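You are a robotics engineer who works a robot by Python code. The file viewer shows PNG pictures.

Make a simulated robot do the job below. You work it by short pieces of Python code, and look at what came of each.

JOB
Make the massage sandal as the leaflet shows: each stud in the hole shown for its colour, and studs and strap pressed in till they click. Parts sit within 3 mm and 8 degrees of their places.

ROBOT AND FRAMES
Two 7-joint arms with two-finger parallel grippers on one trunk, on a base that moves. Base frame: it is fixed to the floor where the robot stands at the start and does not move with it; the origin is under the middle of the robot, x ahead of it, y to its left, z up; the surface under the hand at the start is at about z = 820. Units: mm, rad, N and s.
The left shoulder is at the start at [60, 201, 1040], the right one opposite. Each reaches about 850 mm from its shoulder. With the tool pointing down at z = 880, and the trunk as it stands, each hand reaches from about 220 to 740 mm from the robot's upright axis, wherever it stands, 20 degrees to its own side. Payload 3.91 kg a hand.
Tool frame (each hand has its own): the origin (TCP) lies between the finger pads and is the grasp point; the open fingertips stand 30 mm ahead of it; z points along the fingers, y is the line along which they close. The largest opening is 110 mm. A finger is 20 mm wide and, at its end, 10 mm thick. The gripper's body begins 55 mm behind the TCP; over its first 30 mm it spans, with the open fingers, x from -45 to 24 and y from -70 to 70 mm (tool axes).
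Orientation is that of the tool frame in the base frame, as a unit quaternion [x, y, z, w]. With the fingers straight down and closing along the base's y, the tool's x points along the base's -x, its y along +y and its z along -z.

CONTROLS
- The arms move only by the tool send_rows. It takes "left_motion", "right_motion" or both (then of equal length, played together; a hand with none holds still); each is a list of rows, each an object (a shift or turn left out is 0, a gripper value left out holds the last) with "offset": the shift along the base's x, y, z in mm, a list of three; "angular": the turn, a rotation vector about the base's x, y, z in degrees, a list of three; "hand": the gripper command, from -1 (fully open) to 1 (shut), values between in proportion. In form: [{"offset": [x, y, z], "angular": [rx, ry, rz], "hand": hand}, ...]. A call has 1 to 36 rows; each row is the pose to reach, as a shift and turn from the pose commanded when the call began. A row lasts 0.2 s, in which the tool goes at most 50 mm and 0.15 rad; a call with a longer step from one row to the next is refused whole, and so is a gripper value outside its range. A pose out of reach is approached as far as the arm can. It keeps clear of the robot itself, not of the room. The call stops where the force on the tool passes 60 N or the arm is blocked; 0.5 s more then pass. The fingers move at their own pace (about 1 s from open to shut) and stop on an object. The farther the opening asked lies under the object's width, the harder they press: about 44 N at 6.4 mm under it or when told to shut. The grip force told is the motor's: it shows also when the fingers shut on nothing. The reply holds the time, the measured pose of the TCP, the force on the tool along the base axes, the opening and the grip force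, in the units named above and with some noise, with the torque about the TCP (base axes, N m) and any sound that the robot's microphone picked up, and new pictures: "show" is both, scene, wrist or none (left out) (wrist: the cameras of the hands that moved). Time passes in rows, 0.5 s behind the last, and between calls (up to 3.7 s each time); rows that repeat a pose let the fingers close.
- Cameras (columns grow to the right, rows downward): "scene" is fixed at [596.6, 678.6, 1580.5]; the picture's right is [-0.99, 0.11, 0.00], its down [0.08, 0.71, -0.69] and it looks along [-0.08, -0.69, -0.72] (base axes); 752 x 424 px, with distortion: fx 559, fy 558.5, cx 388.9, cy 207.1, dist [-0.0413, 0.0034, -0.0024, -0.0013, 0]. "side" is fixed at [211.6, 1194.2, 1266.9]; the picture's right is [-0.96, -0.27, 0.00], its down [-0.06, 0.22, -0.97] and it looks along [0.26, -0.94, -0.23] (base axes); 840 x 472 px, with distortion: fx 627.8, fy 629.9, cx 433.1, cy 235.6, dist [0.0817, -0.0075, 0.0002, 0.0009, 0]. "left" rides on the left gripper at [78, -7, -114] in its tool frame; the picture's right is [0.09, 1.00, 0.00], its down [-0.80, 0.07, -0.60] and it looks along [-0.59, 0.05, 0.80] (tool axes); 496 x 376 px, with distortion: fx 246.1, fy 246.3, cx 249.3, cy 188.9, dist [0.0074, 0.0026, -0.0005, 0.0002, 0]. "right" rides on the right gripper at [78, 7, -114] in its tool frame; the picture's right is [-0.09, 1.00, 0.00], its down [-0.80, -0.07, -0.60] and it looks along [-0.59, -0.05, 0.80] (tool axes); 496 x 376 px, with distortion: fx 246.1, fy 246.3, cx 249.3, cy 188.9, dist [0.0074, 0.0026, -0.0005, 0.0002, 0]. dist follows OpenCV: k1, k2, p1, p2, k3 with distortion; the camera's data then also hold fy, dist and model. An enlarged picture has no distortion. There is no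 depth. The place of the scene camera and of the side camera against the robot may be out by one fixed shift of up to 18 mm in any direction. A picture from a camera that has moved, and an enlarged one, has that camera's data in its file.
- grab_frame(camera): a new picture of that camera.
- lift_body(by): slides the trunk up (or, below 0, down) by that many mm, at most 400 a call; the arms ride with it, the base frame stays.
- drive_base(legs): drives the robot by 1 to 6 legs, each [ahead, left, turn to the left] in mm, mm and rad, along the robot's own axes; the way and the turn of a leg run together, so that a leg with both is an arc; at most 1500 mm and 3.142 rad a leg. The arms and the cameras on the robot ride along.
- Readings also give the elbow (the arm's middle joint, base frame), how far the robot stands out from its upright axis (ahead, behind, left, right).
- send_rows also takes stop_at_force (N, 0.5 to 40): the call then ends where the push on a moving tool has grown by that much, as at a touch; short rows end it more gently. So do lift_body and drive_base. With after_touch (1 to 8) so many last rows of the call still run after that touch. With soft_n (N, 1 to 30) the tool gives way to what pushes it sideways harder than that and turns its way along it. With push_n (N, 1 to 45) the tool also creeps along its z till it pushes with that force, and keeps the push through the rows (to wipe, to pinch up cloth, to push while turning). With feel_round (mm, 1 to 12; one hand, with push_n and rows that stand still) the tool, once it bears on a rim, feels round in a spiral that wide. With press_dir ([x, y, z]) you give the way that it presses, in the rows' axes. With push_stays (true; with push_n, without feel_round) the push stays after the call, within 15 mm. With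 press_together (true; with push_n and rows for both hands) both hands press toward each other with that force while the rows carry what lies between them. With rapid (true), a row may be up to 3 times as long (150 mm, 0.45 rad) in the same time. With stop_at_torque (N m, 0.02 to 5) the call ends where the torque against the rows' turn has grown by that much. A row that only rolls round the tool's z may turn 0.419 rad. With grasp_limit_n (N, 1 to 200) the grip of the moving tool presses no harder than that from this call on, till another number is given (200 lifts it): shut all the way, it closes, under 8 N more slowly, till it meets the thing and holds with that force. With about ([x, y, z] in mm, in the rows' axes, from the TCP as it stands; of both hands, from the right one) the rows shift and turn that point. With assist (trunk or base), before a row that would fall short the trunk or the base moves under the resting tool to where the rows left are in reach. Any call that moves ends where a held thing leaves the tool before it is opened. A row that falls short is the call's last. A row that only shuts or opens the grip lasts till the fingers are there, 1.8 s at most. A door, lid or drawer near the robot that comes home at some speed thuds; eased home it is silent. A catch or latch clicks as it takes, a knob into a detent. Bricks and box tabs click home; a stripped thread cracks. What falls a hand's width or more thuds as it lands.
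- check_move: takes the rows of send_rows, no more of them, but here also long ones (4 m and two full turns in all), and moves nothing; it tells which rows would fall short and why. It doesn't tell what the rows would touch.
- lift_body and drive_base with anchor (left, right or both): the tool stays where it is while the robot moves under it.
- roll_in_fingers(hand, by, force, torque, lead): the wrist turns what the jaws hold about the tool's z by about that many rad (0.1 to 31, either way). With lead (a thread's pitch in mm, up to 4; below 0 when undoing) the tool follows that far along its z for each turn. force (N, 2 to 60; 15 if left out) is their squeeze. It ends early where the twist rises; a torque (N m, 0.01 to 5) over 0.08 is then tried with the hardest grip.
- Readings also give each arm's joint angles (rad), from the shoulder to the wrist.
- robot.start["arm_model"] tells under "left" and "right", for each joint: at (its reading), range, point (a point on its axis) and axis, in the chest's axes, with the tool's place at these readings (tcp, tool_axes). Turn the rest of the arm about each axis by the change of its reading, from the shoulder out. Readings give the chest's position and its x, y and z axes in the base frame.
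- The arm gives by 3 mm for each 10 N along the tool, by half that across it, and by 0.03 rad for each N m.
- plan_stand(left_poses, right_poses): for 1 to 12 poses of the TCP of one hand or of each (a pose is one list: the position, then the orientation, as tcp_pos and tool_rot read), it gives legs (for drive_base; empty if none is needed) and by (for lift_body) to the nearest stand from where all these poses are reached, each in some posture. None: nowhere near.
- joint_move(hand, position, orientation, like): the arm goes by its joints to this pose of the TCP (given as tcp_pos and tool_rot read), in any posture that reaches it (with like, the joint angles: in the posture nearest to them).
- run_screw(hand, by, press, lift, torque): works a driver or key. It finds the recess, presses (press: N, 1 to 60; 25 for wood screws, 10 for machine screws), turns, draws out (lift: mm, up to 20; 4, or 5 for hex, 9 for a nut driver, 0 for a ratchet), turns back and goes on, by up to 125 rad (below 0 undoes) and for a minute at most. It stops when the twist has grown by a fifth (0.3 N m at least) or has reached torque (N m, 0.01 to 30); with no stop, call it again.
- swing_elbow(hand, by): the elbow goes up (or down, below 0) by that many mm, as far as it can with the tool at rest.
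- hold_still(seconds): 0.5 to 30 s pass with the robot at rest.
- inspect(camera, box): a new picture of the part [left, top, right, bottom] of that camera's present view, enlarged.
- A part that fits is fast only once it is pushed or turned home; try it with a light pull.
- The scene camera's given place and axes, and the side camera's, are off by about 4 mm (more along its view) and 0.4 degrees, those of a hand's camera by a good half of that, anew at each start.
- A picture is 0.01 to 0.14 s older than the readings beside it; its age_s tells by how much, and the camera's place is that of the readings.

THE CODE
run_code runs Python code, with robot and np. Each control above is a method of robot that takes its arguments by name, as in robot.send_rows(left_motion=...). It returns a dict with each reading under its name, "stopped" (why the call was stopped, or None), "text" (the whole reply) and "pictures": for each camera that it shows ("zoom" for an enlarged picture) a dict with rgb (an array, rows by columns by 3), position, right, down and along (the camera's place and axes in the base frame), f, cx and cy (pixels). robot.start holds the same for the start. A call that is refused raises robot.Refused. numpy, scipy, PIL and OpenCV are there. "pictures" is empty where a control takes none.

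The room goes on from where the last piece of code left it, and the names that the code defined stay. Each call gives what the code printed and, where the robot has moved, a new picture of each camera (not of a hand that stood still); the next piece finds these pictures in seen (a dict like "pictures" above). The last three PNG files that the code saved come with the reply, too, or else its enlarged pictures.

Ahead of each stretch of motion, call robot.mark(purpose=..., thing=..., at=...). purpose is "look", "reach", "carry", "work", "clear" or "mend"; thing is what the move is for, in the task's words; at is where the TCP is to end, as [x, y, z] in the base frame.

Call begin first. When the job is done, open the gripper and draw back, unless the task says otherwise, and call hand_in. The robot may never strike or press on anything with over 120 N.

Request:
begin()

```text
The code runs in /workdir/runs/start0.
clock: 0.0
left_tcp_pos: [472.8, 288.1, 1126.6]
left_tool_rot: [0.001, 1.0, -0.001, -0.001]
left_force: [-0.5, -1.1, -0.5]
left_torque: [0.02, 0.01, 0.03]
left_width: 110.0
left_grip_force: 0.0
left_joint angles: [-0.094, 0.298, -0.065, 1.333, -0.332, 1.525, 0.051]
left_elbow: [160.0, 301.5, 1349.3]
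right_tcp_pos: [438.1, -81.4, 1074.6]
right_tool_rot: [0.0, 1.0, 0.0, -0.001]
right_force: [-0.7, -0.4, -0.1]
right_torque: [0.0, -0.02, 0.0]
right_width: 109.8
right_grip_force: 0.2
right_joint angles: [-0.672, 0.431, -0.264, 1.56, -0.216, 1.316, 0.494]
right_elbow: [170.5, -224.0, 1359.8]
trunk travel left (down, up): [-484.0, 106.0]
robot x, y, heading: [2.6, 1.9, -0.003]
stands out: [517.0, 287.0, 366.0, 298.0]
chest position: [2.1, 0.2, 1039.4]
chest axes: [[1.0, 0.0, -0.0018], [0.0, 1.0, -0.0005], [0.0018, 0.0005, 1.0]]
at 0 s; pictures: scene, right, left, side
```

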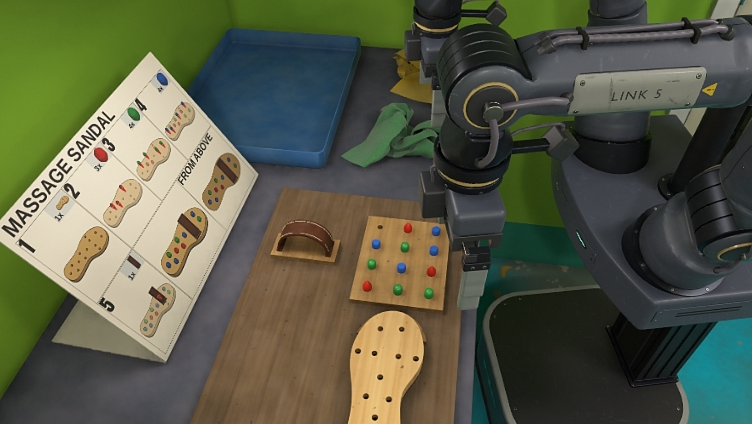

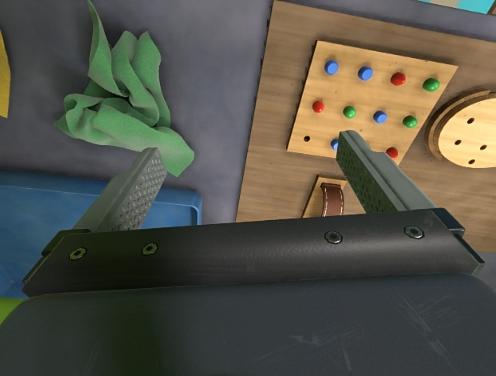

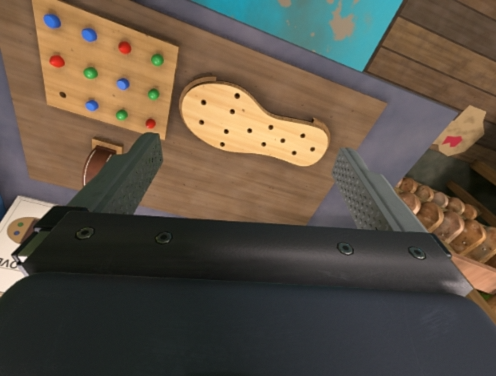

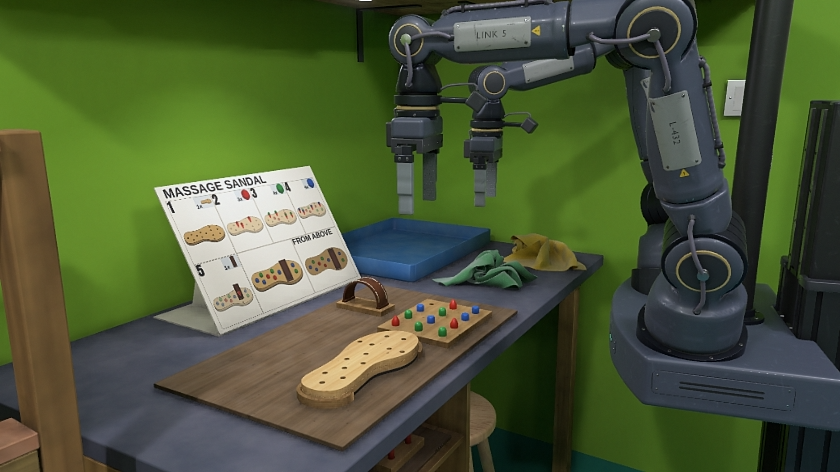

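```python
from PIL import Image
import cv2, json
def save(p,name):
    Image.fromarray(p['rgb']).save(name)
print(robot.start.keys())
print({k:{kk:vv for kk,vv in v.items() if kk!='rgb'} for k,v in robot.start['pictures'].items()})
r=robot.inspect(camera='scene',box=[0,40,270,370]); z1=r['pictures']['zoom']; print(z1['rgb'].shape, {k:v for k,v in z1.items() if k!='rgb'}); save(z1,'a.png')
r=robot.inspect(camera='side',box=[145,155,370,340]); z2=r['pictures']['zoom']; print(z2['rgb'].shape); save(z2,'b.png')
print(r['text'])
print(json.dumps(robot.start['arm_model'],default=lambda x:np.array(x).tolist()))
```

```text
dict_keys(['stopped', 'text', 'clock', 'left_tcp_pos', 'left_tool_rot', 'left_force', 'left_torque', 'left_width', 'left_grip_force', 'left_joint angles', 'left_elbow', 'right_tcp_pos', 'right_tool_rot', 'right_force', 'right_torque', 'right_width', 'right_grip_force', 'right_joint angles', 'right_elbow', 'trunk travel left (down, up)', 'robot x, y, heading', 'stands out', 'chest position', 'chest axes', 'pictures', 'arm_model'])
{'scene': {'position': array([ 596.6,  678.6, 1580.5]), 'right': array([-0.9935,  0.1138,  0.    ]), 'down': array([ 0.0819,  0.7149, -0.6944]), 'along': array([-0.079 , -0.6899, -0.7196]), 'f': 559.0, 'cx': 388.9, 'cy': 207.1, 'fy': 558.5, 'dist': array([-0.0413,  0.0034, -0.0024, -0.0013,  0.    ]), 'model': 'radial', 'age_s': 0.092}, 'right': {'position': array([ 361.7,  -73.7, 1189.8]), 'right': array([ 8.740e-02,  9.961e-01, -4.000e-04]), 'down': array([ 0.8022, -0.0701,  0.5929]), 'along': array([ 0.5906, -0.0522, -0.8053]), 'f': 246.1, 'cx': 249.3, 'cy': 188.9, 'fy': 246.3, 'dist': array([ 0.0074,  0.0026, -0.0005,  0.0002,  0.    ]), 'model': 'radial', 'age_s': 0.097}, 'left': {'position': array([ 394.7,  280.6, 1242.1]), 'right':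 array([-8.670e-02,  9.962e-01,  5.000e-04]), 'down': array([0.8014, 0.0694, 0.5942]), 'along': array([ 0.5919,  0.0519, -0.8043]), 'f': 246.1, 'cx': 249.3, 'cy': 188.9, 'fy': 246.3, 'dist': array([ 0.0074,  0.0026, -0.0005,  0.0002,  0.    ]), 'model': 'radial', 'age_s': 0.104}, 'side': {'position': array([ 211.6, 1194.2, 1266.9]), 'right': array([-0.9636, -0.2674,  0.    ]), 'down': array([-0.0607,  0.2189, -0.9739]), 'along': array([ 0.2604, -0.9384, -0.2271]), 'f': 627.8, 'cx': 433.1, 'cy': 235.6, 'fy': 629.9, 'dist': array([ 0.0817, -0.0075,  0.0002,  0.0009,  0.    ]), 'model': 'radial', 'age_s': 0.123}}
(421, 752, 3) {'position': array([ 596.6,  678.6, 1580.5]), 'right': array([-0.9935,  0.1138,  0.    ]), 'down': array([ 0.0819,  0.7149, -0.6944]), 'along': array([-0.079 , -0.6899, -0.7196]), 'f': 696.3, 'cx': 502.9, 'cy': 211.6, 'age_s': 0.092}
(475, 840, 3)
2.58 times; it has an f, cx and cy of its own
{"left": {"at": [-0.09512, 0.2981, -0.06405, 1.33308, -0.33144, 1.52507, 0.05114], "range": [[-2.25147, 2.25147], [-1.46608, 2.05949], [-2.56563, 2.56563], [0.03491, 2.6529], [-2.86234, 2.86234], [-2.00713, 2.00713], [-3.00197, 3.00197]], "point": [[58.4, 145.8, -150.8], [58.2, 200.9, 0.4], [87.7, 231.4, 92.5], [156.5, 302.7, 307.4], [256.1, 297.6, 303.1], [467.8, 286.7, 293.9], [467.9, 286.8, 223.9]], "axis": [[-0.0016, 0.3424, 0.9396], [0.0955, 0.9353, -0.3407], [-0.2908, -0.3012, -0.9082], [0.0344, 0.9453, -0.3245], [-0.9978, 0.0511, 0.0431], [0.0512, 0.9987, 0.0006], [-0.0025, -0.0005, 1.0]], "slides": [false, false, false, false, false, false, false], "tcp": [468.3, 286.8, 88.9], "tool_axes": [[-1.0, 0.0, -0.0025], [0.0, 1.0, 0.0005], [0.0025, 0.0005, -1.0]]}, "right": {"at": [-0.67265, 0.43057, -0.26372, 1.56085, -0.21625, 1.31563, 0.49445], "range": [[-2.25147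, 2.25147], [-1.46608, 2.05949], [-2.56563, 2.56563], [0.03491, 2.6529], [-2.86234, 2.86234], [-2.00713, 2.00713], [-3.00197, 3.00197]], "point": [[58.4, -146.7, -150.9], [58.2, -201.9, 0.2], [91.1, -208.8, 95.9], [168.0, -224.8, 319.1], [253.1, -178.9, 294.1], [433.9, -81.4, 241.1], [434.1, -81.4, 171.1]], "axis": [[0.0016, 0.3434, -0.9392], [-0.6235, 0.7346, 0.2675], [0.3249, -0.0677, 0.9433], [-0.4166, 0.8852, 0.207], [0.8523, 0.4595, -0.25], [-0.4747, 0.8801, -0.0007], [0.0025, 0.0006, -1.0]], "slides": [false, false, false, false, false, false, false], "tcp": [434.4, -81.3, 36.1], "tool_axes": [[-1.0, -0.0001, -0.0025], [-0.0001, 1.0, 0.0006], [0.0025, 0.0006, -1.0]]}}
at 0 s; pictures: a.png, b.png
```

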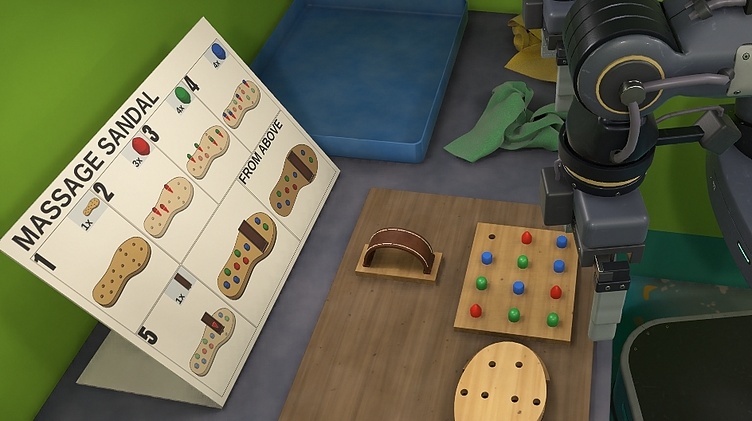

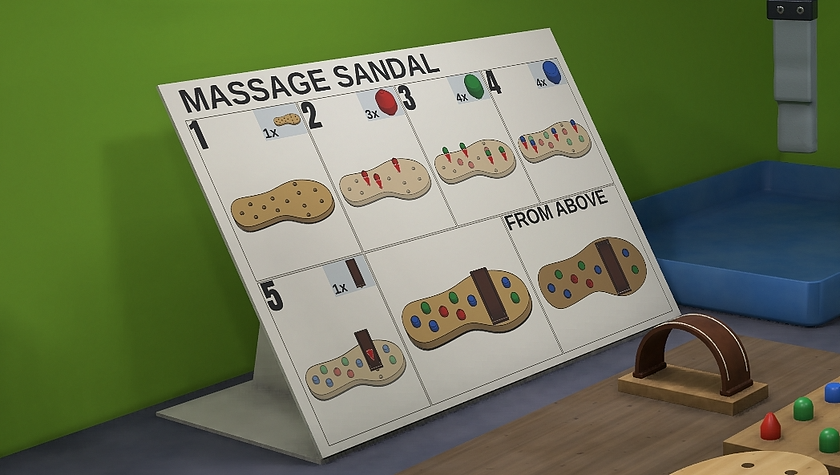

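```python
def zoom(cam,box,name=None):
    r=robot.inspect(camera=cam,box=[float(b) for b in box]); z=r['pictures']['zoom']
    if name: save(z,name)
    return z
za=zoom('side',[245,235,355,297],'a.png')
zb=zoom('side',[220,175,340,243],'b.png')
zc=zoom('side',[170,205,260,320],'c.png')
```

```text
at 0 s; pictures: a.png, b.png, c.png
```

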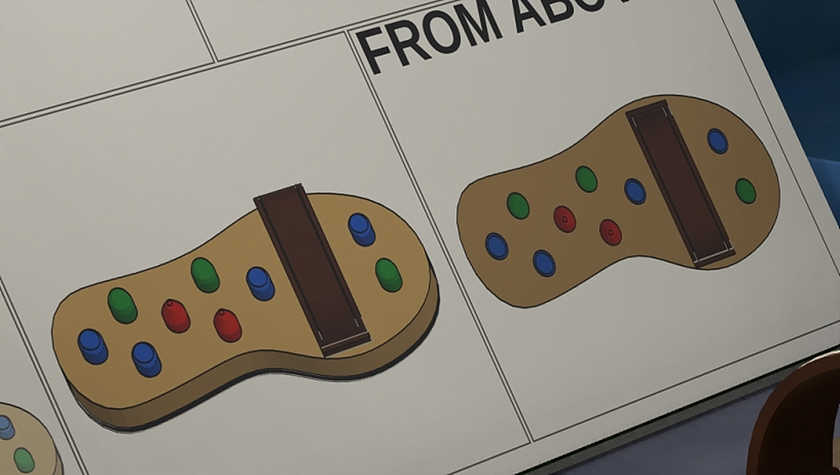

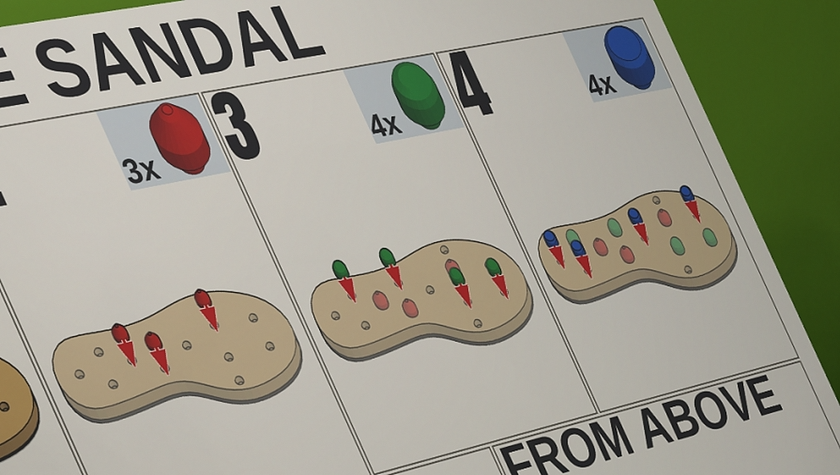

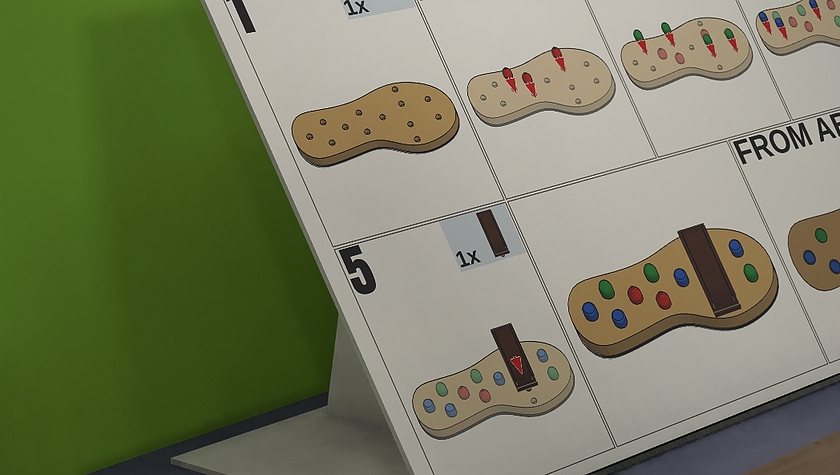

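```python
s_sole=zoom('side',[285,320,435,415],'a.png')
s_studs=zoom('side',[372,285,500,355],'b.png')
s_strap=zoom('side',[325,270,405,320],'c.png')
```

```text
at 0 s; pictures: a.png, b.png, c.png
```

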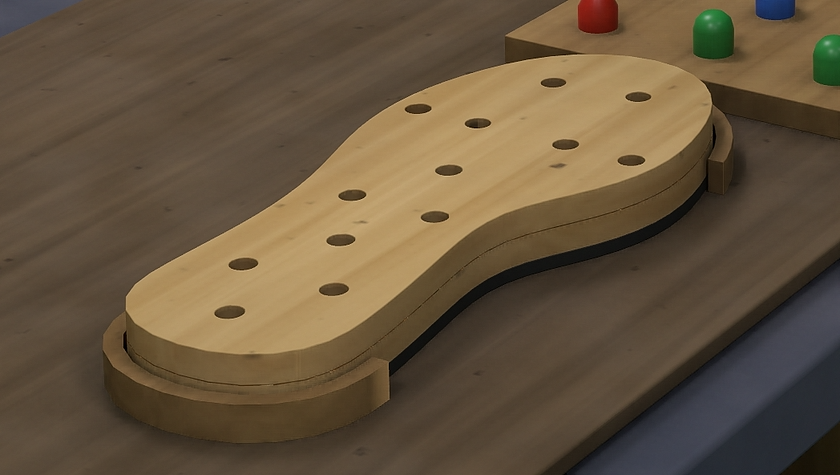

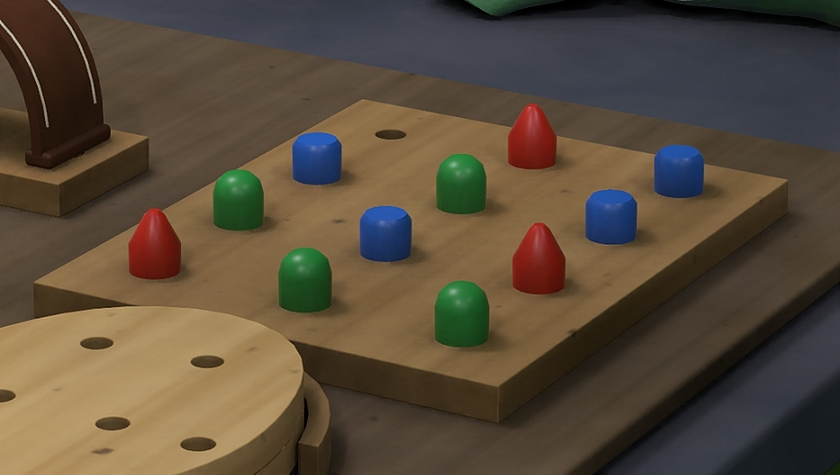

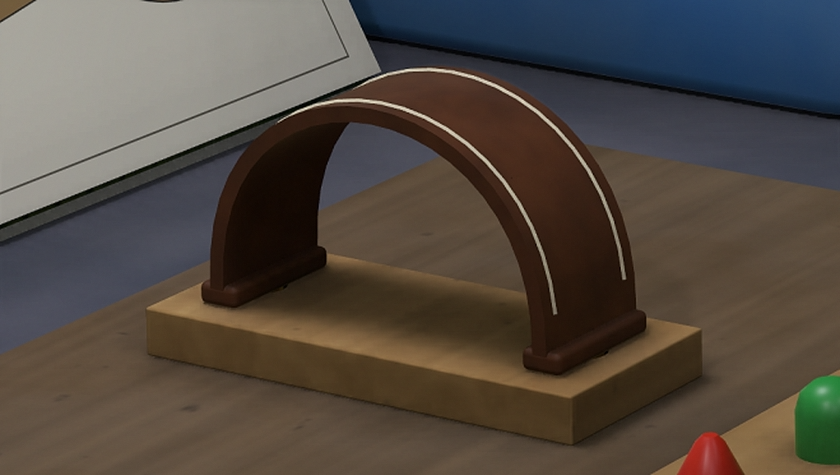

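```python
c_sole=zoom('scene',[320,305,460,424],'a.png')
c_studs=zoom('scene',[340,210,460,315],'b.png')
c_strap=zoom('scene',[260,210,350,270],'c.png')
```

```text
at 0 s; pictures: a.png, b.png, c.png
```

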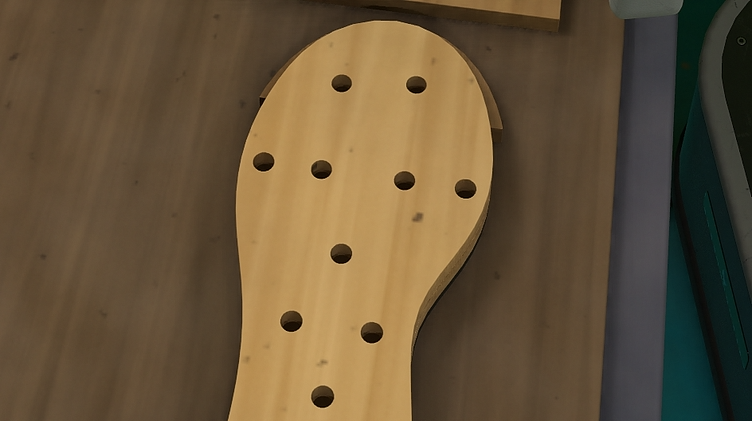

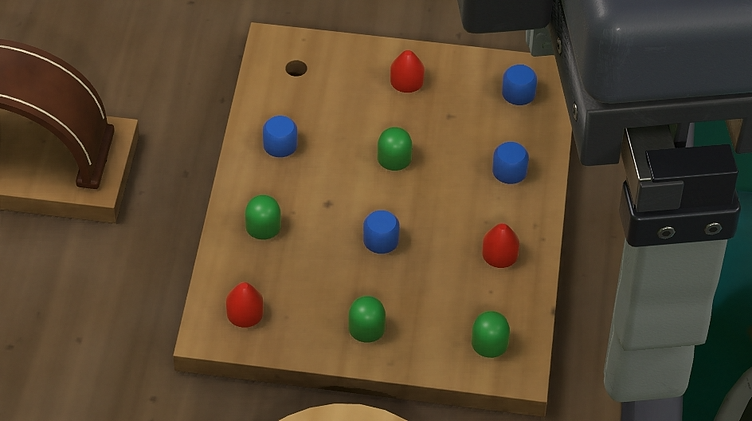

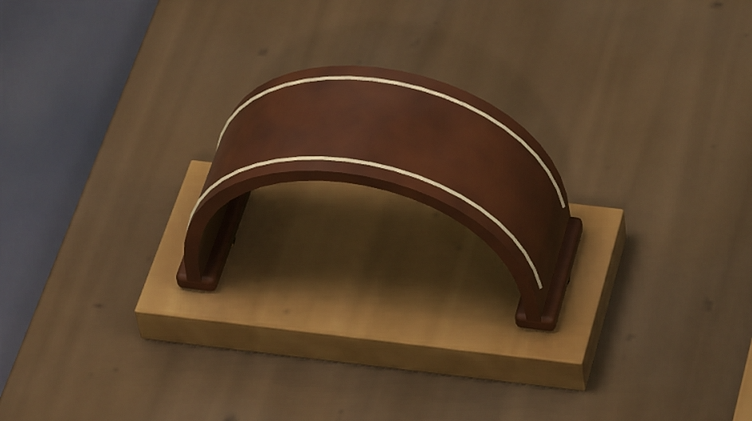

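```python
l_sole=zoom('left',[170,60,340,185],'a.png')
l_studs=zoom('left',[25,0,190,140],'b.png')
r_studs=zoom('right',[280,30,465,170],'c.png')
```

```text
at 0 s; pictures: a.png, b.png, c.png
```

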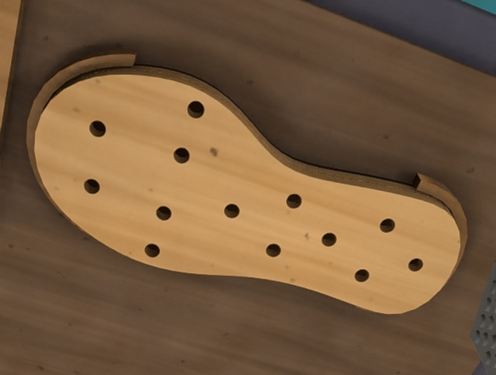

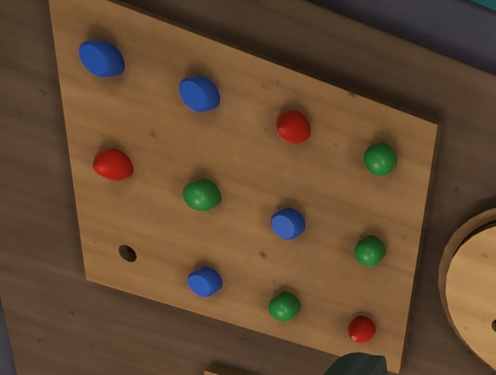

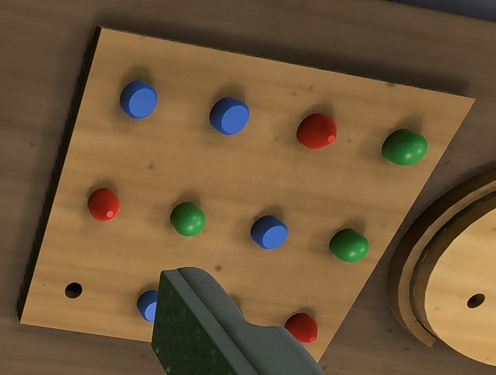

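```python
from scipy.spatial.transform import Rotation as Rot
from scipy.optimize import least_squares
from scipy import ndimage as ndi
np.set_printoptions(precision=2,suppress=True,linewidth=150)
def camR(p):
    M=np.array([p['right'],p['down'],p['along']]).T
    u,s,vt=np.linalg.svd(M); return u@vt
def ray(p,uv):
    fy=p.get('fy',p['f'])
    if 'dist' in p:
        K=np.array([[p['f'],0,p['cx']],[0,fy,p['cy']],[0,0,1]])
        x,y=cv2.undistortPoints(np.array([[uv]],float),K,np.array(p['dist']))[0,0]
    else:
        x,y=(uv[0]-p['cx'])/p['f'],(uv[1]-p['cy'])/fy
    d=camR(p)@np.array([x,y,1]); return np.array(p['position'],float),d/np.linalg.norm(d)
def proj(p,X):
    c=(np.atleast_2d(X)-p['position'])@camR(p)
    fy=p.get('fy',p['f'])
    K=np.array([[p['f'],0,p['cx']],[0,fy,p['cy']],[0,0,1]])
    return cv2.projectPoints(c.astype(float),np.zeros(3),np.zeros(3),K,np.array(p.get('dist',np.zeros(5)),float))[0][:,0]
def onz(p,uv,z):
    o,d=ray(p,uv); return o+d*(z-o[2])/d[2]
def tri(rs):
    A=np.zeros((3,3));b=np.zeros(3)
    for o,d in rs:
        M=np.eye(3)-np.outer(d,d);A+=M;b+=M@o
    X=np.linalg.solve(A,b)
    return X,[np.linalg.norm(np.cross(X-o,d)) for o,d in rs]
def holefit(p,uv,rad,thr=0.8):
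    im=p['rgb'].astype(float)[...,:2].mean(2)
    u,v=int(round(uv[0])),int(round(uv[1]))
    x0,y0=max(u-rad,0),max(v-rad,0)
    sub=im[y0:v+rad+1,x0:u+rad+1]
    S=4
    sub=cv2.resize(sub,None,fx=S,fy=S,interpolation=cv2.INTER_CUBIC)
    bg=np.percentile(sub,65)
    m=sub<bg*thr
    lab,n=ndi.label(m)
    l=lab[(v-y0)*S+2,(u-x0)*S+2]
    if l==0:
        if n==0: return None
        idx=ndi.distance_transform_edt(lab==0,return_indices=True)[1]
        l=lab[idx[0][(v-y0)*S+2,(u-x0)*S+2],idx[1][(v-y0)*S+2,(u-x0)*S+2]]
    mm=ndi.binary_fill_holes(lab==l).astype(np.uint8)
    c=max(cv2.findContours(mm,cv2.RETR_EXTERNAL,cv2.CHAIN_APPROX_NONE)[0],key=len)
    e=cv2.fitEllipse(c)
    return np.array([(e[0][0]+.5)/S-.5+x0,(e[0][1]+.5)/S-.5+y0]),np.array(e[1])/S
names=['heel','heelR','heelL','mid1','archR','archL','mid2','strapR','ballR','ballL','strapL','toeR','toeL']
g_side=dict(zip(names,[(230,312),(333,289),(243,263),(341,240),(434,217),(352,195),(449,170),(631,160),(565,145),(477,123),(418,108),(637,97),(553,83)]))
g_left=dict(zip(names,[(415,265),(387,225),(362,275),(329,239),(294,201),(273,250),(232,211),(196,109),(181,155),(164,213),(152,250),(97,129),(92,186)]))
g_scene=dict(zip(names[3:],[(322,396),(371,332),(291,321),(341,253),(465,188),(404,180),(321,169),(263,161),(416,84),(341,83)]))
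obs={}
for cam,p,g,rad in [('side',s_sole,g_side,22),('left',l_sole,g_left,13),('scene',c_sole,g_scene,15)]:
    for n,uv in g.items():
        c,ax=holefit(p,uv,rad); obs[cam,n]=(p,c,ax)
for n in names:
    ks=[c for c in ['side','left','scene'] if (c,n) in obs]
    X,res=tri([ray(*obs[c,n][:2]) for c in ks])
    print(n,X,np.array(res),[round(obs[c,n][2].max()*((X-obs[c,n][0]['position'])@obs[c,n][0]['along'])/obs[c,n][0]['f'],1) for c in ks])
print({k:v for k,v in l_sole.items() if k!='rgb'})
zoom('side',[228,205,300,245],'a.png');zoom('side',[262,192,334,232],'b.png');zoom('scene',[95,95,205,235],'c.png');
```

```text
heel [594.   412.65 844.36] [4.47 4.47] [np.float64(9.1), np.float64(9.5)]
heelR [570.44 389.84 844.07] [4.87 4.87] [np.float64(9.0), np.float64(9.5)]
heelL [604.44 381.1  843.89] [4.43 4.43] [np.float64(9.1), np.float64(9.4)]
mid1 [581.28 359.35 843.49] [5.65 4.96 3.69] [np.float64(9.0), np.float64(9.3), np.float64(9.0)]
archR [559.4  335.25 843.14] [6.05 5.44 4.07] [np.float64(8.9), np.float64(9.2), np.float64(8.9)]
archL [591.05 327.03 843.23] [5.77 5.   4.18] [np.float64(8.9), np.float64(9.3), np.float64(8.9)]
mid2 [568.38 299.96 842.91] [6.2  5.51 4.57] [np.float64(8.9), np.float64(9.2), np.float64(8.9)]
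strapR [513.26 276.03 842.71] [6.85 6.54 5.03] [np.float64(9.0), np.float64(9.7), np.float64(9.1)]
ballR [538.47 269.45 842.65] [6.69 6.19 5.05] [np.float64(8.9), np.float64(9.4), np.float64(9.0)]
ballL [573.1  260.46 842.69] [6.46 5.76 5.13] [np.float64(8.9), np.float64(9.3), np.float64(9.0)]
strapL [597.36 254.17 842.76] [6.25 5.48 5.2 ] [np.float64(9.2), np.float64(9.5), np.float64(9.2)]
toeR [527.71 223.46 842.6 ] [7.05 6.71 5.65] [np.float64(8.8), np.float64(9.7), np.float64(9.1)]
toeL [560.41 219.17 842.58] [6.79 6.25 5.63] [np.float64(8.9), np.float64(9.7), np.float64(8.9)]
{'position': array([ 394.7,  280.6, 1242.1]), 'right': array([-0.09,  1.  ,  0.  ]), 'down': array([0.8 , 0.07, 0.59]), 'along': array([ 0.59,  0.05, -0.8 ]), 'f': 718.7, 'cx': 231.3, 'cy': 380.7, 'age_s': 0.104}
at 0 s; pictures: a.png, b.png, c.png
```

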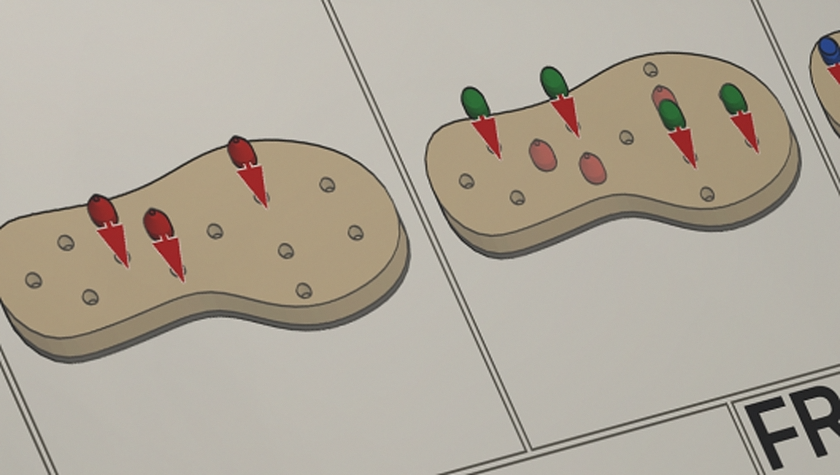

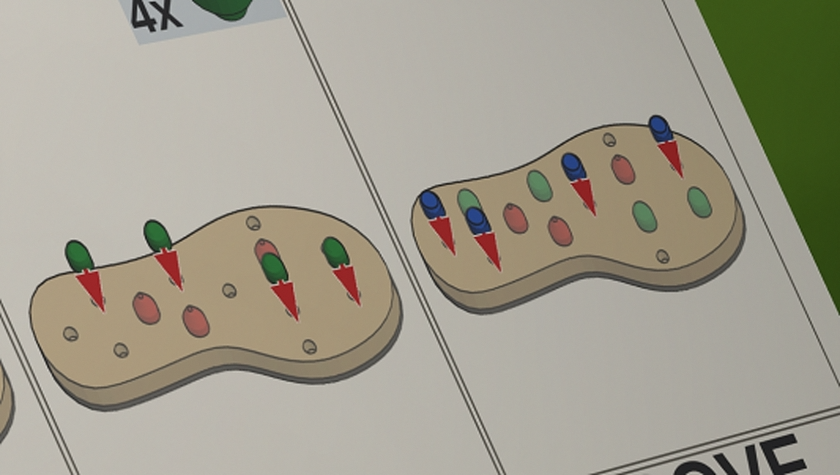

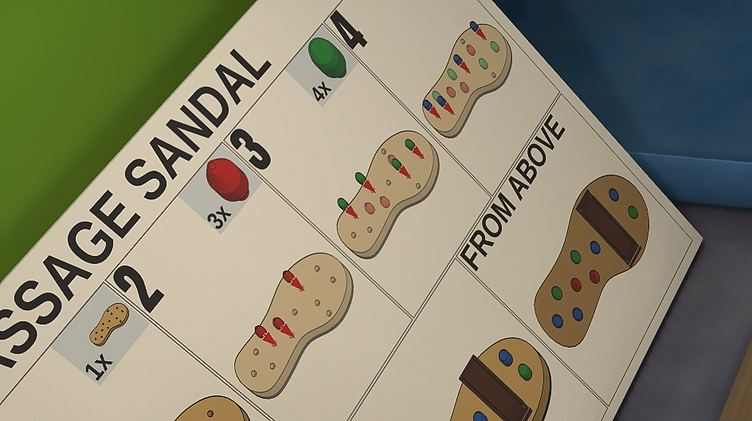

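```python
r_sole=zoom('right',[400,85,496,175],'a.png')
s_fl=zoom('side',[380,135,510,220],'b.png')
c_fl=zoom('scene',[420,230,520,320],'c.png')
```

```text
at 0 s; pictures: a.png, b.png, c.png
```

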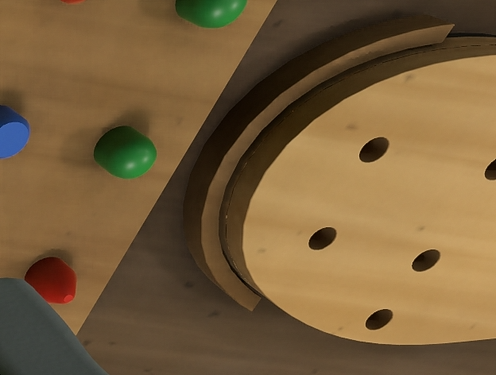

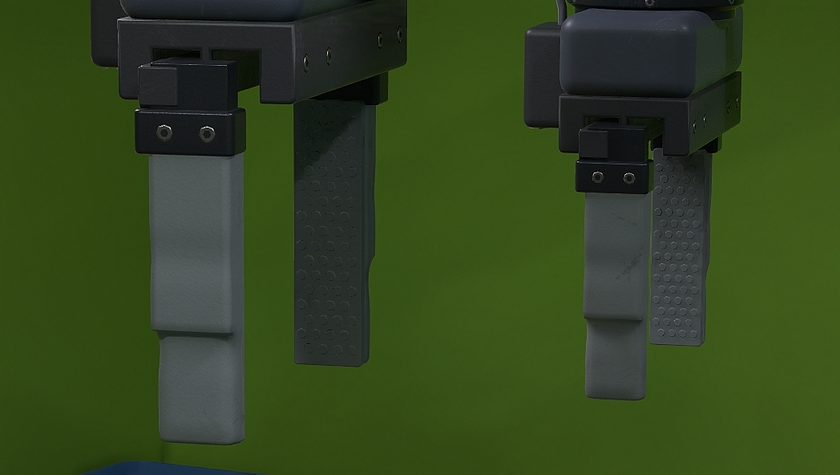

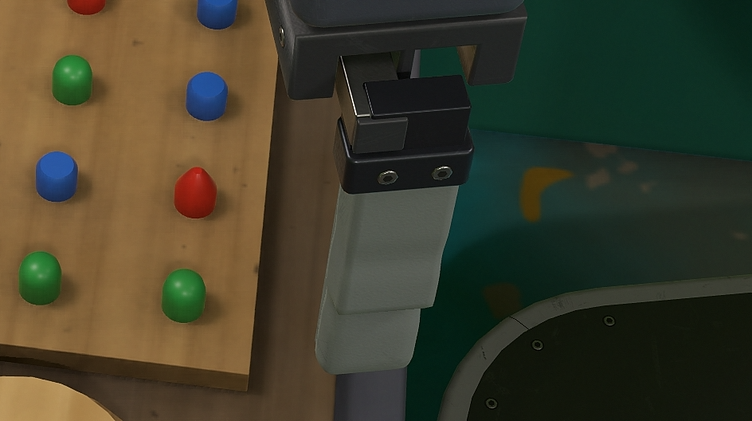

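```python
for n,uv in dict(toeR=(374,149),toeL=(322,238),ballL=(426,260),strapL=(379,319)).items():
    c,ax=holefit(r_sole,uv,24); obs['right',n]=(r_sole,c,ax)
PS={'side':s_studs,'scene':c_studs,'left':l_studs,'right':r_studs}
for cam,uv,rad in [('side',(390,134),24),('scene',(296,68),18),('left',(127,253),15),('right',(73,290),15)]:
    c,ax=holefit(PS[cam],uv,rad); obs[cam,'E']=(PS[cam],c,ax)
for cam,d in dict(side=dict(A=(364,99),B=(787,180),C=(499,387),D=(34,283)),scene=dict(A=(252,22),C=(547,403),D=(174,356)),left=dict(A=(86,279),C=(438,124)),right=dict(A=(21,323),B=(101,27),C=(475,99))).items():
    for n,uv in d.items(): obs[cam,n]=(PS[cam],np.array(uv,float),None)
# studs: name = colour + row (0 = -y) + col (0 = -x)
snames=['b00','r01','b10','g11','b12','r20','b21','g22','g30','g31','r32']
sg={'side':[(679,171),(532,140),(611,217),(461,184),(317,158),(539,262),(386,233),(238,200),(462,314),(305,280),(154,248)],
    'scene':[(519,84),(407,73),(510,162),(394,148),(280,135),(501,246),(381,232),(263,217),(491,334),(367,318),(244,305)],
    'left':[(101,59),(113,164),(199,93),(202,194),(205,282),(293,127),(288,224),(284,306),(380,158),(370,250),(362,329)],
    'right':[(138,99),(103,204),(229,116),(187,218),None,(316,131),(269,232),None,(404,146),(349,245),None]}
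DIRS=np.array([[np.cos(a),np.sin(a)] for a in np.arange(16)*np.pi/8])
def colscore(rgb,c):
    f=rgb.astype(float)+4; s=f.sum(2)
    R,G,B=[f[...,i]/s for i in range(3)]
    return {'r':R-G,'g':G-R,'b':B-R}[c]
def sil(p,uv,c,rad=45):
    u,v=int(round(uv[0])),int(round(uv[1])); x0,y0=max(u-rad,0),max(v-rad,0); S=3
    sub=cv2.resize(p['rgb'][y0:v+rad+1,x0:u+rad+1],None,fx=S,fy=S,interpolation=cv2.INTER_CUBIC)
    sc=colscore(sub,c)
    cy,cx=(v-y0)*S+1,(u-x0)*S+1
    fg=np.median(sc[cy-15:cy+16,cx-15:cx+16]); bg=np.median(np.r_[sc[0],sc[-1],sc[:,0],sc[:,-1]])
    m=ndi.binary_fill_holes(sc>(fg+bg)/2)
    lab,n=ndi.label(m); mm=lab==lab[cy,cx]
    ys,xs=np.nonzero(mm); P=np.c_[(xs+.5)/S-.5+x0,(ys+.5)/S-.5+y0]
    return (P@DIRS.T).max(0)
sobs={}
for cam in sg:
    for n,uv in zip(snames,sg[cam]):
        if uv: sobs[cam,n]=(PS[cam],sil(PS[cam],uv,n[0]))
ANG=np.arange(36)*np.pi/18
def studpts(c,sh):
    R=sh[0]
    if c=='b': prof=[(R,0),(R,sh[1]),(sh[2],sh[3])]
    elif c=='g': prof=[(R,0)]+[(R*np.cos(t),sh[4]+(sh[5]-sh[4])*np.sin(t)) for t in np.linspace(0,np.pi/2,8)]
    else: prof=[(R,0),(R,sh[6]),(2.5,sh[7]-1.5),(1.5,sh[7]-.4),(0,sh[7])]
    return np.array([[r*np.cos(a),r*np.sin(a),h] for r,h in prof for a in ANG])
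def adj(p,dp,dr):
    q=dict(p); Rm=Rot.from_rotvec(dr).as_matrix()
    q['position']=np.array(p['position'])+dp
    for k in ['right','down','along']: q[k]=Rm@p[k]
    return q
def pz(p,X):
    c=(np.atleast_2d(X)-p['position'])@np.array([p['right'],p['down'],p['along']]).T
    return c[:,:2]/c[:,2:]*p['f']+[p['cx'],p['cy']]
L0=np.array(robot.start['left_tcp_pos']);R0=np.array(robot.start['right_tcp_pos'])
known=[('side',s_fl,L0+[0,-55,-30],(328,365)),('side',s_fl,L0+[0,64,-29.7],(196,442)),('side',s_fl,R0+[0,-55,-30],(676,345)),('side',s_fl,R0+[0,64,-29.7],(613,398.5)),('scene',c_fl,L0+[0,64.5,-29.5],(365,371))]
cams=['side','scene','left','right']; bn=['A','B','C','D','E']
def unpack(x):
    i=0;C={}
    sh=x[:3];i=3
    for c in cams: C[c]=(x[i:i+3]+(sh if c in('side','scene') else 0),x[i+3:i+6]/1000);i+=6
    zs,zb=x[i:i+2];i+=2
    P={}
    for n in names: P[n]=np.r_[x[i:i+2],zs];i+=2
    for n in bn+snames: P[n]=np.r_[x[i:i+2],zb];i+=2
    return C,P,x[i:]
def res(x):
    C,P,sh=unpack(x); r=[x[:3]/10]
    for j,c in enumerate(cams):
        s=(3,5) if j<2 else (1.5,2.8)
        r+= [x[3+6*j:6+6*j]/s[0],x[6+6*j:9+6*j]/s[1]]
    for (c,n),(p,uv,ax) in obs.items(): r.append((pz(adj(p,*C[c]),P[n])[0]-uv)/(0.6 if ax is not None else 1.2))
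    SP={c:studpts(c,sh) for c in 'rgb'}
    for (c,n),(p,s) in sobs.items(): r.append(((pz(adj(p,*C[c]),P[n]+SP[n[0]])@DIRS.T).max(0)-s)/2)
    for c,p,X,uv in known: r.append((pz(adj(p,*C[c]),X)[0]-uv)/2.5)
    return np.concatenate(r)
x0=np.r_[np.zeros(27),843,832,np.concatenate([onz(*obs['side',n][:2],843)[:2] for n in names]),np.concatenate([onz(*obs['side',n][:2],832)[:2] for n in bn]),np.concatenate([onz(l_studs,uv,840)[:2] for uv in sg['left']]),[7.5,12,6,14,10,18,9,21]]
sol=least_squares(res,x0,loss='soft_l1')
C,P,sh=unpack(sol.x)
print(sol.cost,len(sol.fun),sol.x[:3])
for c in C: print(c,C[c][0],np.degrees(C[c][1]))
for n in P: print(n,P[n])
print(sh); print(sol.fun[-10:]*2.5)
cov=np.linalg.inv(sol.jac.T@sol.jac); print(np.sqrt(np.diag(cov))[27:35])
```

```text
24.673329187754796 805 [ -7.34 -11.06   3.48]
side [ -8.57 -10.88   2.6 ] [-0.08  0.17 -0.09]
scene [ -6.72 -11.94   4.72] [-0.03  0.22  0.49]
left [ 1.09  0.19 -3.34] [-0.18  0.05 -0.09]
right [ 2.35 -0.96 -3.64] [-0.07 -0.01 -0.28]
heel [584.44 406.06 851.66]
heelR [561.23 383.99 851.66]
heelL [594.32 375.5  851.66]
mid1 [572.81 351.91 851.66]
archR [551.27 328.35 851.66]
archL [582.41 320.38 851.66]
mid2 [560.13 293.91 851.66]
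strapR [505.99 270.39 851.66]
ballR [530.78 264.05 851.66]
ballL [564.82 255.34 851.66]
strapL [588.69 249.22 851.66]
toeR [520.29 219.03 851.66]
toeL [552.45 214.93 851.66]
A [549.56 -32.85 838.66]
B [404.49   3.99 838.66]
C [450.09 184.21 838.66]
D [595.4  147.3  838.66]
E [532.12  -2.84 838.66]
b00 [434.77  22.   838.66]
r01 [483.45   9.53 838.66]
b10 [445.95  65.83 838.66]
g11 [494.65  53.36 838.66]
b12 [543.33  40.89 838.66]
r20 [457.17 109.72 838.66]
b21 [505.85  97.24 838.66]
g22 [554.53  84.66 838.66]
g30 [468.34 153.48 838.66]
g31 [517.05 140.98 838.66]
r32 [565.64 128.71 838.66]
[ 7.17 10.43  6.02 12.23  9.21 16.08  7.85 18.65]
[-2.83  1.56  0.29  1.48 -0.51  0.16  1.6  -0.06 -0.9  -1.2 ]
[1.05 1.09 0.83 1.06 0.76 1.01 0.85 1.02]
at 0 s; pictures: none, as the robot has not moved
```

```python
plan=[('r32','mid1'),('r20','archR'),('r01','ballL'),('g31','heelL'),('g30','archL'),('g22','ballR'),('g11','toeR'),('b21','heel'),('b12','heelR'),('b10','mid2'),('b00','toeL')]
def clear(h,placed,yaw,w=22):
    a=np.radians(yaw); ex=np.array([np.cos(a),np.sin(a)]); ey=np.array([-np.sin(a),np.cos(a)]); m=99
    for o in placed:
        d=(P[o]-P[h])[:2]; x,y=abs(d@ex),abs(d@ey)
        m=min(m,np.hypot(max(x-10,0),max(y-w/2-10,7-y,0))-7)
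    return m
yaws=list(range(-45,46,15)); print(yaws)
pl=[]
for s,h in plan:
    print(h,np.array([clear(h,pl,y) for y in yaws])); pl.append(h)
for n in ['r32','r20','r01','g11','b10','b00','heel']:
    t=P[n]+[0,0,32]
    print(n,robot.check_move(left_motion=[dict(offset=(t+[0,0,40]-L0).tolist(),angular=[0,0,-14]),dict(offset=(t-L0).tolist(),angular=[0,0,-14])])['text'])
# strap rough
for a,b in [((147,308),(135,311)),((573,398),(583,365)),((703,329),(625,208))]:
    print(tri([ray(adj(s_strap,*C['side']),a),ray(adj(c_strap,*C['scene']),b)]))
l_f1=zoom('left',[60,120,180,225],'a.png'); l_f2=zoom('left',[320,135,450,240],'b.png')
```

```text
[-45, -30, -15, 0, 15, 30, 45]
mid1 [99 99 99 99 99 99 99]
archR [ 3.89  3.17  1.71  4.82  9.9  13.43 15.58]
ballL [48.37 45.15 44.01 45.14 46.04 44.19 44.42]
heelL [ 3.89  3.18  1.71  4.8   9.88 13.42 15.58]
archL [10.66  7.16  3.19  3.53  4.94  4.11  2.22]
ballR [13.23 16.84 18.99 17.04 13.63  8.54  5.16]
toeR [16.26 16.48 18.2  17.02 16.01 18.07 22.45]
heel [11.59  6.85  2.54  2.56  4.07  3.4   1.89]
heelR [4.02 2.72 2.22 4.19 5.98 5.57 3.84]
mid2 [6.47 6.06 4.34 6.44 7.56 6.26 5.57]
toeL [ 8.64 12.9  14.23 12.55 12.33  8.8   3.88]
r32 every row is in reach
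r20 every row is in reach
r01 left hand would fall short: row 1, 2 (row 1: the arm would meet the other arm; short by 7.0 mm and 0.0 rad; the last pose is in reach with the trunk moved by 50.0 mm; with assist the robot looks for a place from which the rows are in reach)
g11 every row is in reach
b10 every row is in reach
b00 left hand would fall short: row 1, 2 (row 1: the arm would meet the other arm; short by 12.0 mm and 0.0 rad; the last pose is in reach with the trunk moved by 100.0 mm; with assist the robot looks for a place from which the rows are in reach)
heel every row is in reach
(array([725.16,  40.95, 838.43]), [np.float64(0.18160911109216235), np.float64(0.1816091110920209)])
(array([616.28,  69.11, 838.42]), [np.float64(0.1359954762882346), np.float64(0.1359954762882805)])
(array([604.08,  20.01, 838.32]), [np.float64(0.14910517208951382), np.float64(0.14910517208959992)])
at 0 s; pictures: scene, side, a.png, b.png
```

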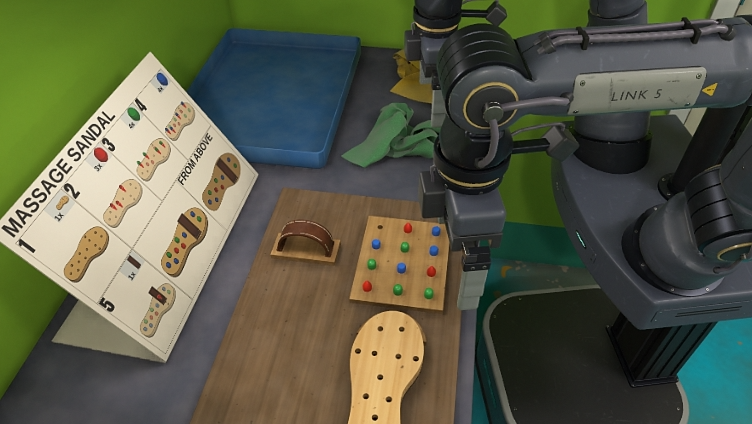

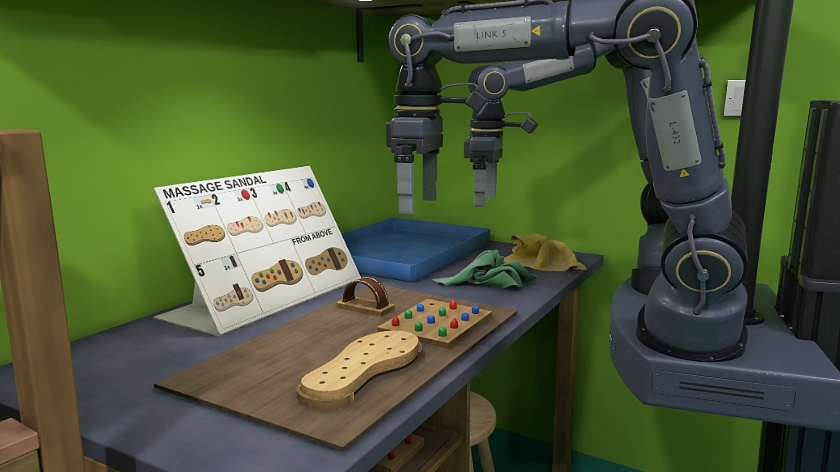

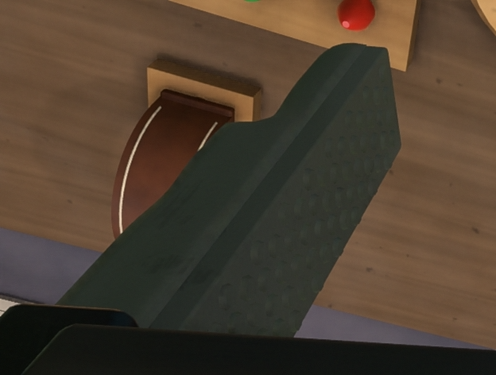

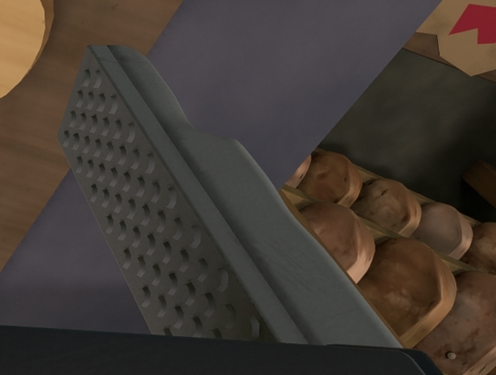

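```python
wall=onz(robot.start['pictures']['scene'],(380,47),820); print('wall',wall); assert wall[1]<-400
RD=Rot.from_quat([0,1,0,0])
def Ryaw(y): return Rot.from_euler('z',y,degrees=True)*RD
def hw(w): return float(1-2*w/110)
ST={'r':robot.start}
def cur():
    r=ST['r']; return np.array(r['left_tcp_pos'],float),Rot.from_quat(r['left_tool_rot'])
def brief(r):
    skip=('right_','trunk','robot x','stands','chest','left_joint','left_elbow')
    print(' | '.join(l for l in r['text'].split('\n') if not l.startswith(skip)))
def send(rows,quiet=False,**k):
    r=robot.send_rows(left_motion=rows,**k); ST['r']=r
    if not quiet: brief(r)
    return r
def bez(ctrl,n=None,vmax=42):
    from math import comb
    ctrl=np.array(ctrl,float); m=len(ctrl)-1; t=np.linspace(0,1,400)[:,None]
    c=sum(comb(m,i)*t**i*(1-t)**(m-i)*ctrl[i] for i in range(m+1))
    s=np.r_[0,np.cumsum(np.linalg.norm(np.diff(c,axis=0),axis=1))]
    if n is None: n=max(3,int(np.ceil(1.5*s[-1]/vmax)))
    u=np.arange(1,n+1)/n; e=3*u**2-2*u**3
    return np.array([np.interp(e*s[-1],s,c[:,k]) for k in range(3)]).T,e
def mkrows(pts,e,p0,rv=(0,0,0),hand=None):
    rows=[]
    for p,f in zip(pts,e):
        d=dict(offset=(p-p0).tolist(),angular=(np.array(rv,float)*f).tolist())
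        if hand is not None: d['hand']=hand
        rows.append(d)
    return rows
YAW=15
p0,q0=cur(); tgt=P['r32']+[0,0,62]
pts,e=bez([p0,tgt+[0,0,90],tgt])
rows=mkrows(pts,e,p0,(Ryaw(YAW)*q0.inv()).as_rotvec(degrees=True),hw(32))
rr=[dict(offset=(np.array([-20,-110,10])*f).tolist()) for f in e]
print(robot.check_move(left_motion=rows,right_motion=rr)['text'])
robot.mark(purpose='reach',thing='red stud',at=(P['r32']+[0,0,32]).tolist())
r=send(rows,right_motion=rr); print(tgt); print(r['text']); print(r.keys())
h1=zoom('left',[205,105,295,175],'a.png')
```

```text
wall [ 469.76 -632.42  820.  ]
every row is in reach
clock: 3.5 | left_tcp_pos: [563.9, 128.6, 902.8] | left_tool_rot: [-0.13, 0.992, 0.003, 0.0] | left_force: [0.0, 0.1, -0.6] | left_torque: [-0.04, 0.01, 0.0] | left_width: 32.3 | left_grip_force: 0.0 | left joints allow a turn about the tool's z of: [4.014, -3.142] | right joints allow a turn about the tool's z of: [2.793, -3.316]
[565.64 128.71 900.66]
clock: 3.5
left_tcp_pos: [563.9, 128.6, 902.8]
left_tool_rot: [-0.13, 0.992, 0.003, 0.0]
left_force: [0.0, 0.1, -0.6]
left_torque: [-0.04, 0.01, 0.0]
left_width: 32.3
left_grip_force: 0.0
left_joint angles: [-0.239, 0.862, -0.098, 1.328, -0.321, 1.038, 0.607]
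left_elbow: [311.1, 220.1, 1269.3]
right_tcp_pos: [415.3, -190.1, 1084.3]
right_tool_rot: [-0.001, 1.0, 0.0, -0.001]
right_force: [-0.5, 0.0, 0.4]
right_torque: [-0.04, -0.04, 0.0]
right_width: 109.8
right_grip_force: 0.1
right_joint angles: [-0.543, 0.223, -0.328, 1.682, -0.278, 1.335, 0.297]
right_elbow: [123.8, -278.6, 1364.1]
left joints allow a turn about the tool's z of: [4.014, -3.142]
right joints allow a turn about the tool's z of: [2.793, -3.316]
trunk travel left (down, up): [-484.0, 106.0]
robot x, y, heading: [2.6, 1.9, -0.003]
stands out: [615.0, 287.0, 288.0, 344.0]
chest position: [1.4, 0.1, 1041.0]
chest axes: [[1.0, 0.0, -0.002], [0.0, 1.0, 0.0002], [0.002, -0.0002, 1.0]]
dict_keys(['stopped', 'text', 'clock', 'left_tcp_pos', 'left_tool_rot', 'left_force', 'left_torque', 'left_width', 'left_grip_force', 'left_joint angles', 'left_elbow', 'right_tcp_pos', 'right_tool_rot', 'right_force', 'right_torque', 'right_width', 'right_grip_force', 'right_joint angles', 'right_elbow', "left joints allow a turn about the tool's z of", "right joints allow a turn about the tool's z of", 'trunk travel left (down, up)', 'robot x, y, heading', 'stands out', 'chest position', 'chest axes', 'pictures'])
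at 3 s; pictures: scene, right, left, side, a.png
```

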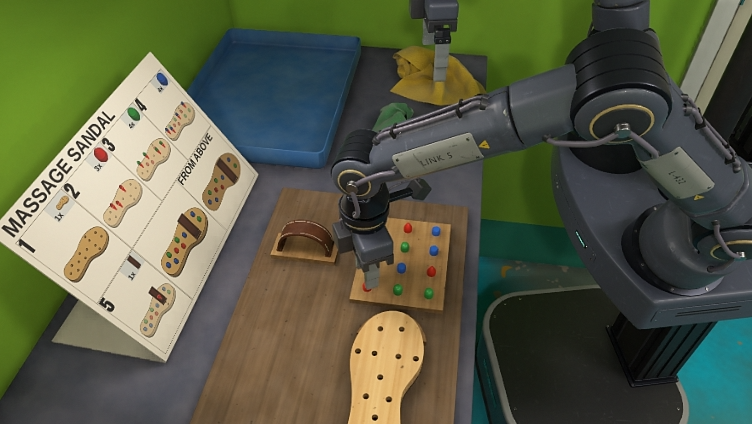

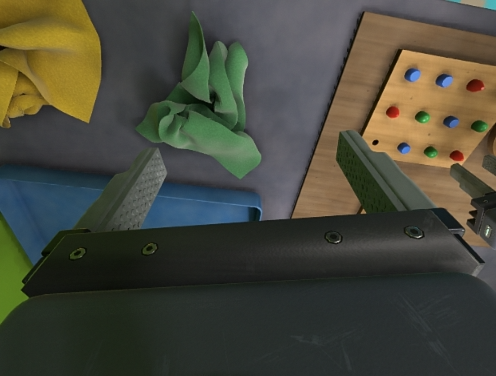

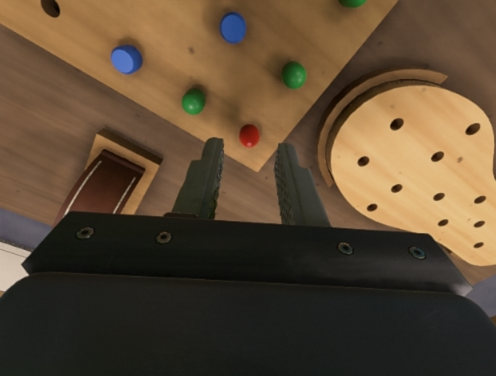

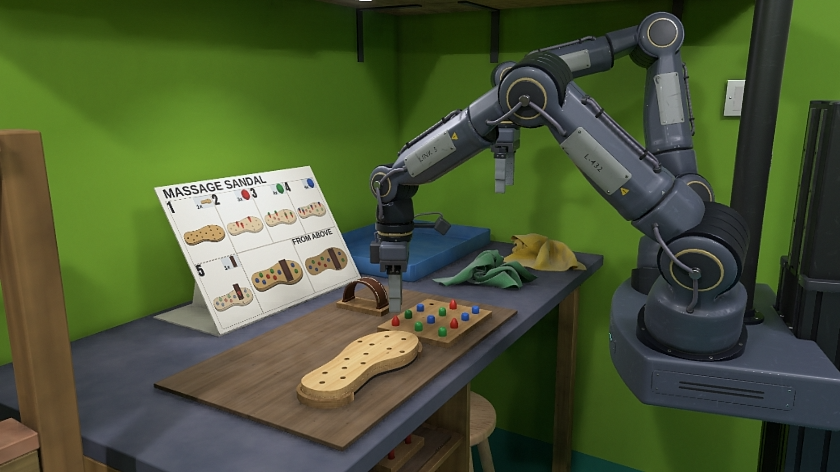

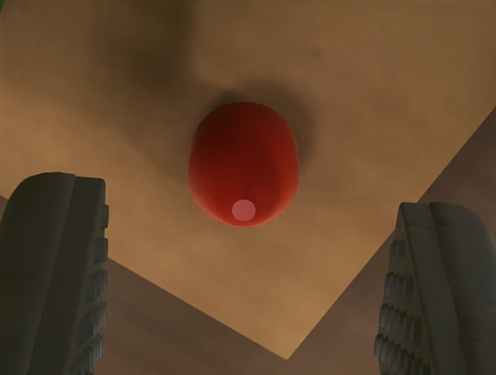

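```python
v1a=zoom('left',[100,0,320,165]); v1b=zoom('left',[335,110,496,235],'a.png')
r=robot.inspect(camera='side',box=[355,265,440,340]); v1s=r['pictures']['zoom']; save(v1s,'b.png'); print(r.keys())
v1c=zoom('scene',[335,250,410,305],'c.png')
v1r=zoom('right',[365,55,496,175])
v1strap=zoom('left',[50,115,180,215])
for p in (h1,v1a,v1b,v1strap,seen['left']): print(p['position'],np.round(p['along']*1000,1),np.round(p['right']*1000,1))
```

```text
dict_keys(['stopped', 'text', '6.37 times; it has an f, cx and cy of its own', 'pictures'])
[ 491.4  102.6 1017.8] [ 559.6  205.9 -802.8] [-339.2  940.7    4.8]
[ 491.4  102.6 1017.8] [ 559.6  205.9 -802.8] [-339.2  940.7    4.8]
[ 491.4  102.6 1017.8] [ 559.6  205.9 -802.8] [-339.2  940.7    4.8]
[ 491.4  102.6 1017.8] [ 559.6  205.9 -802.8] [-339.2  940.7    4.8]
[ 491.4  102.6 1017.8] [ 559.6  205.9 -802.8] [-339.2  940.7    4.8]
at 3 s; pictures: a.png, b.png, c.png
```

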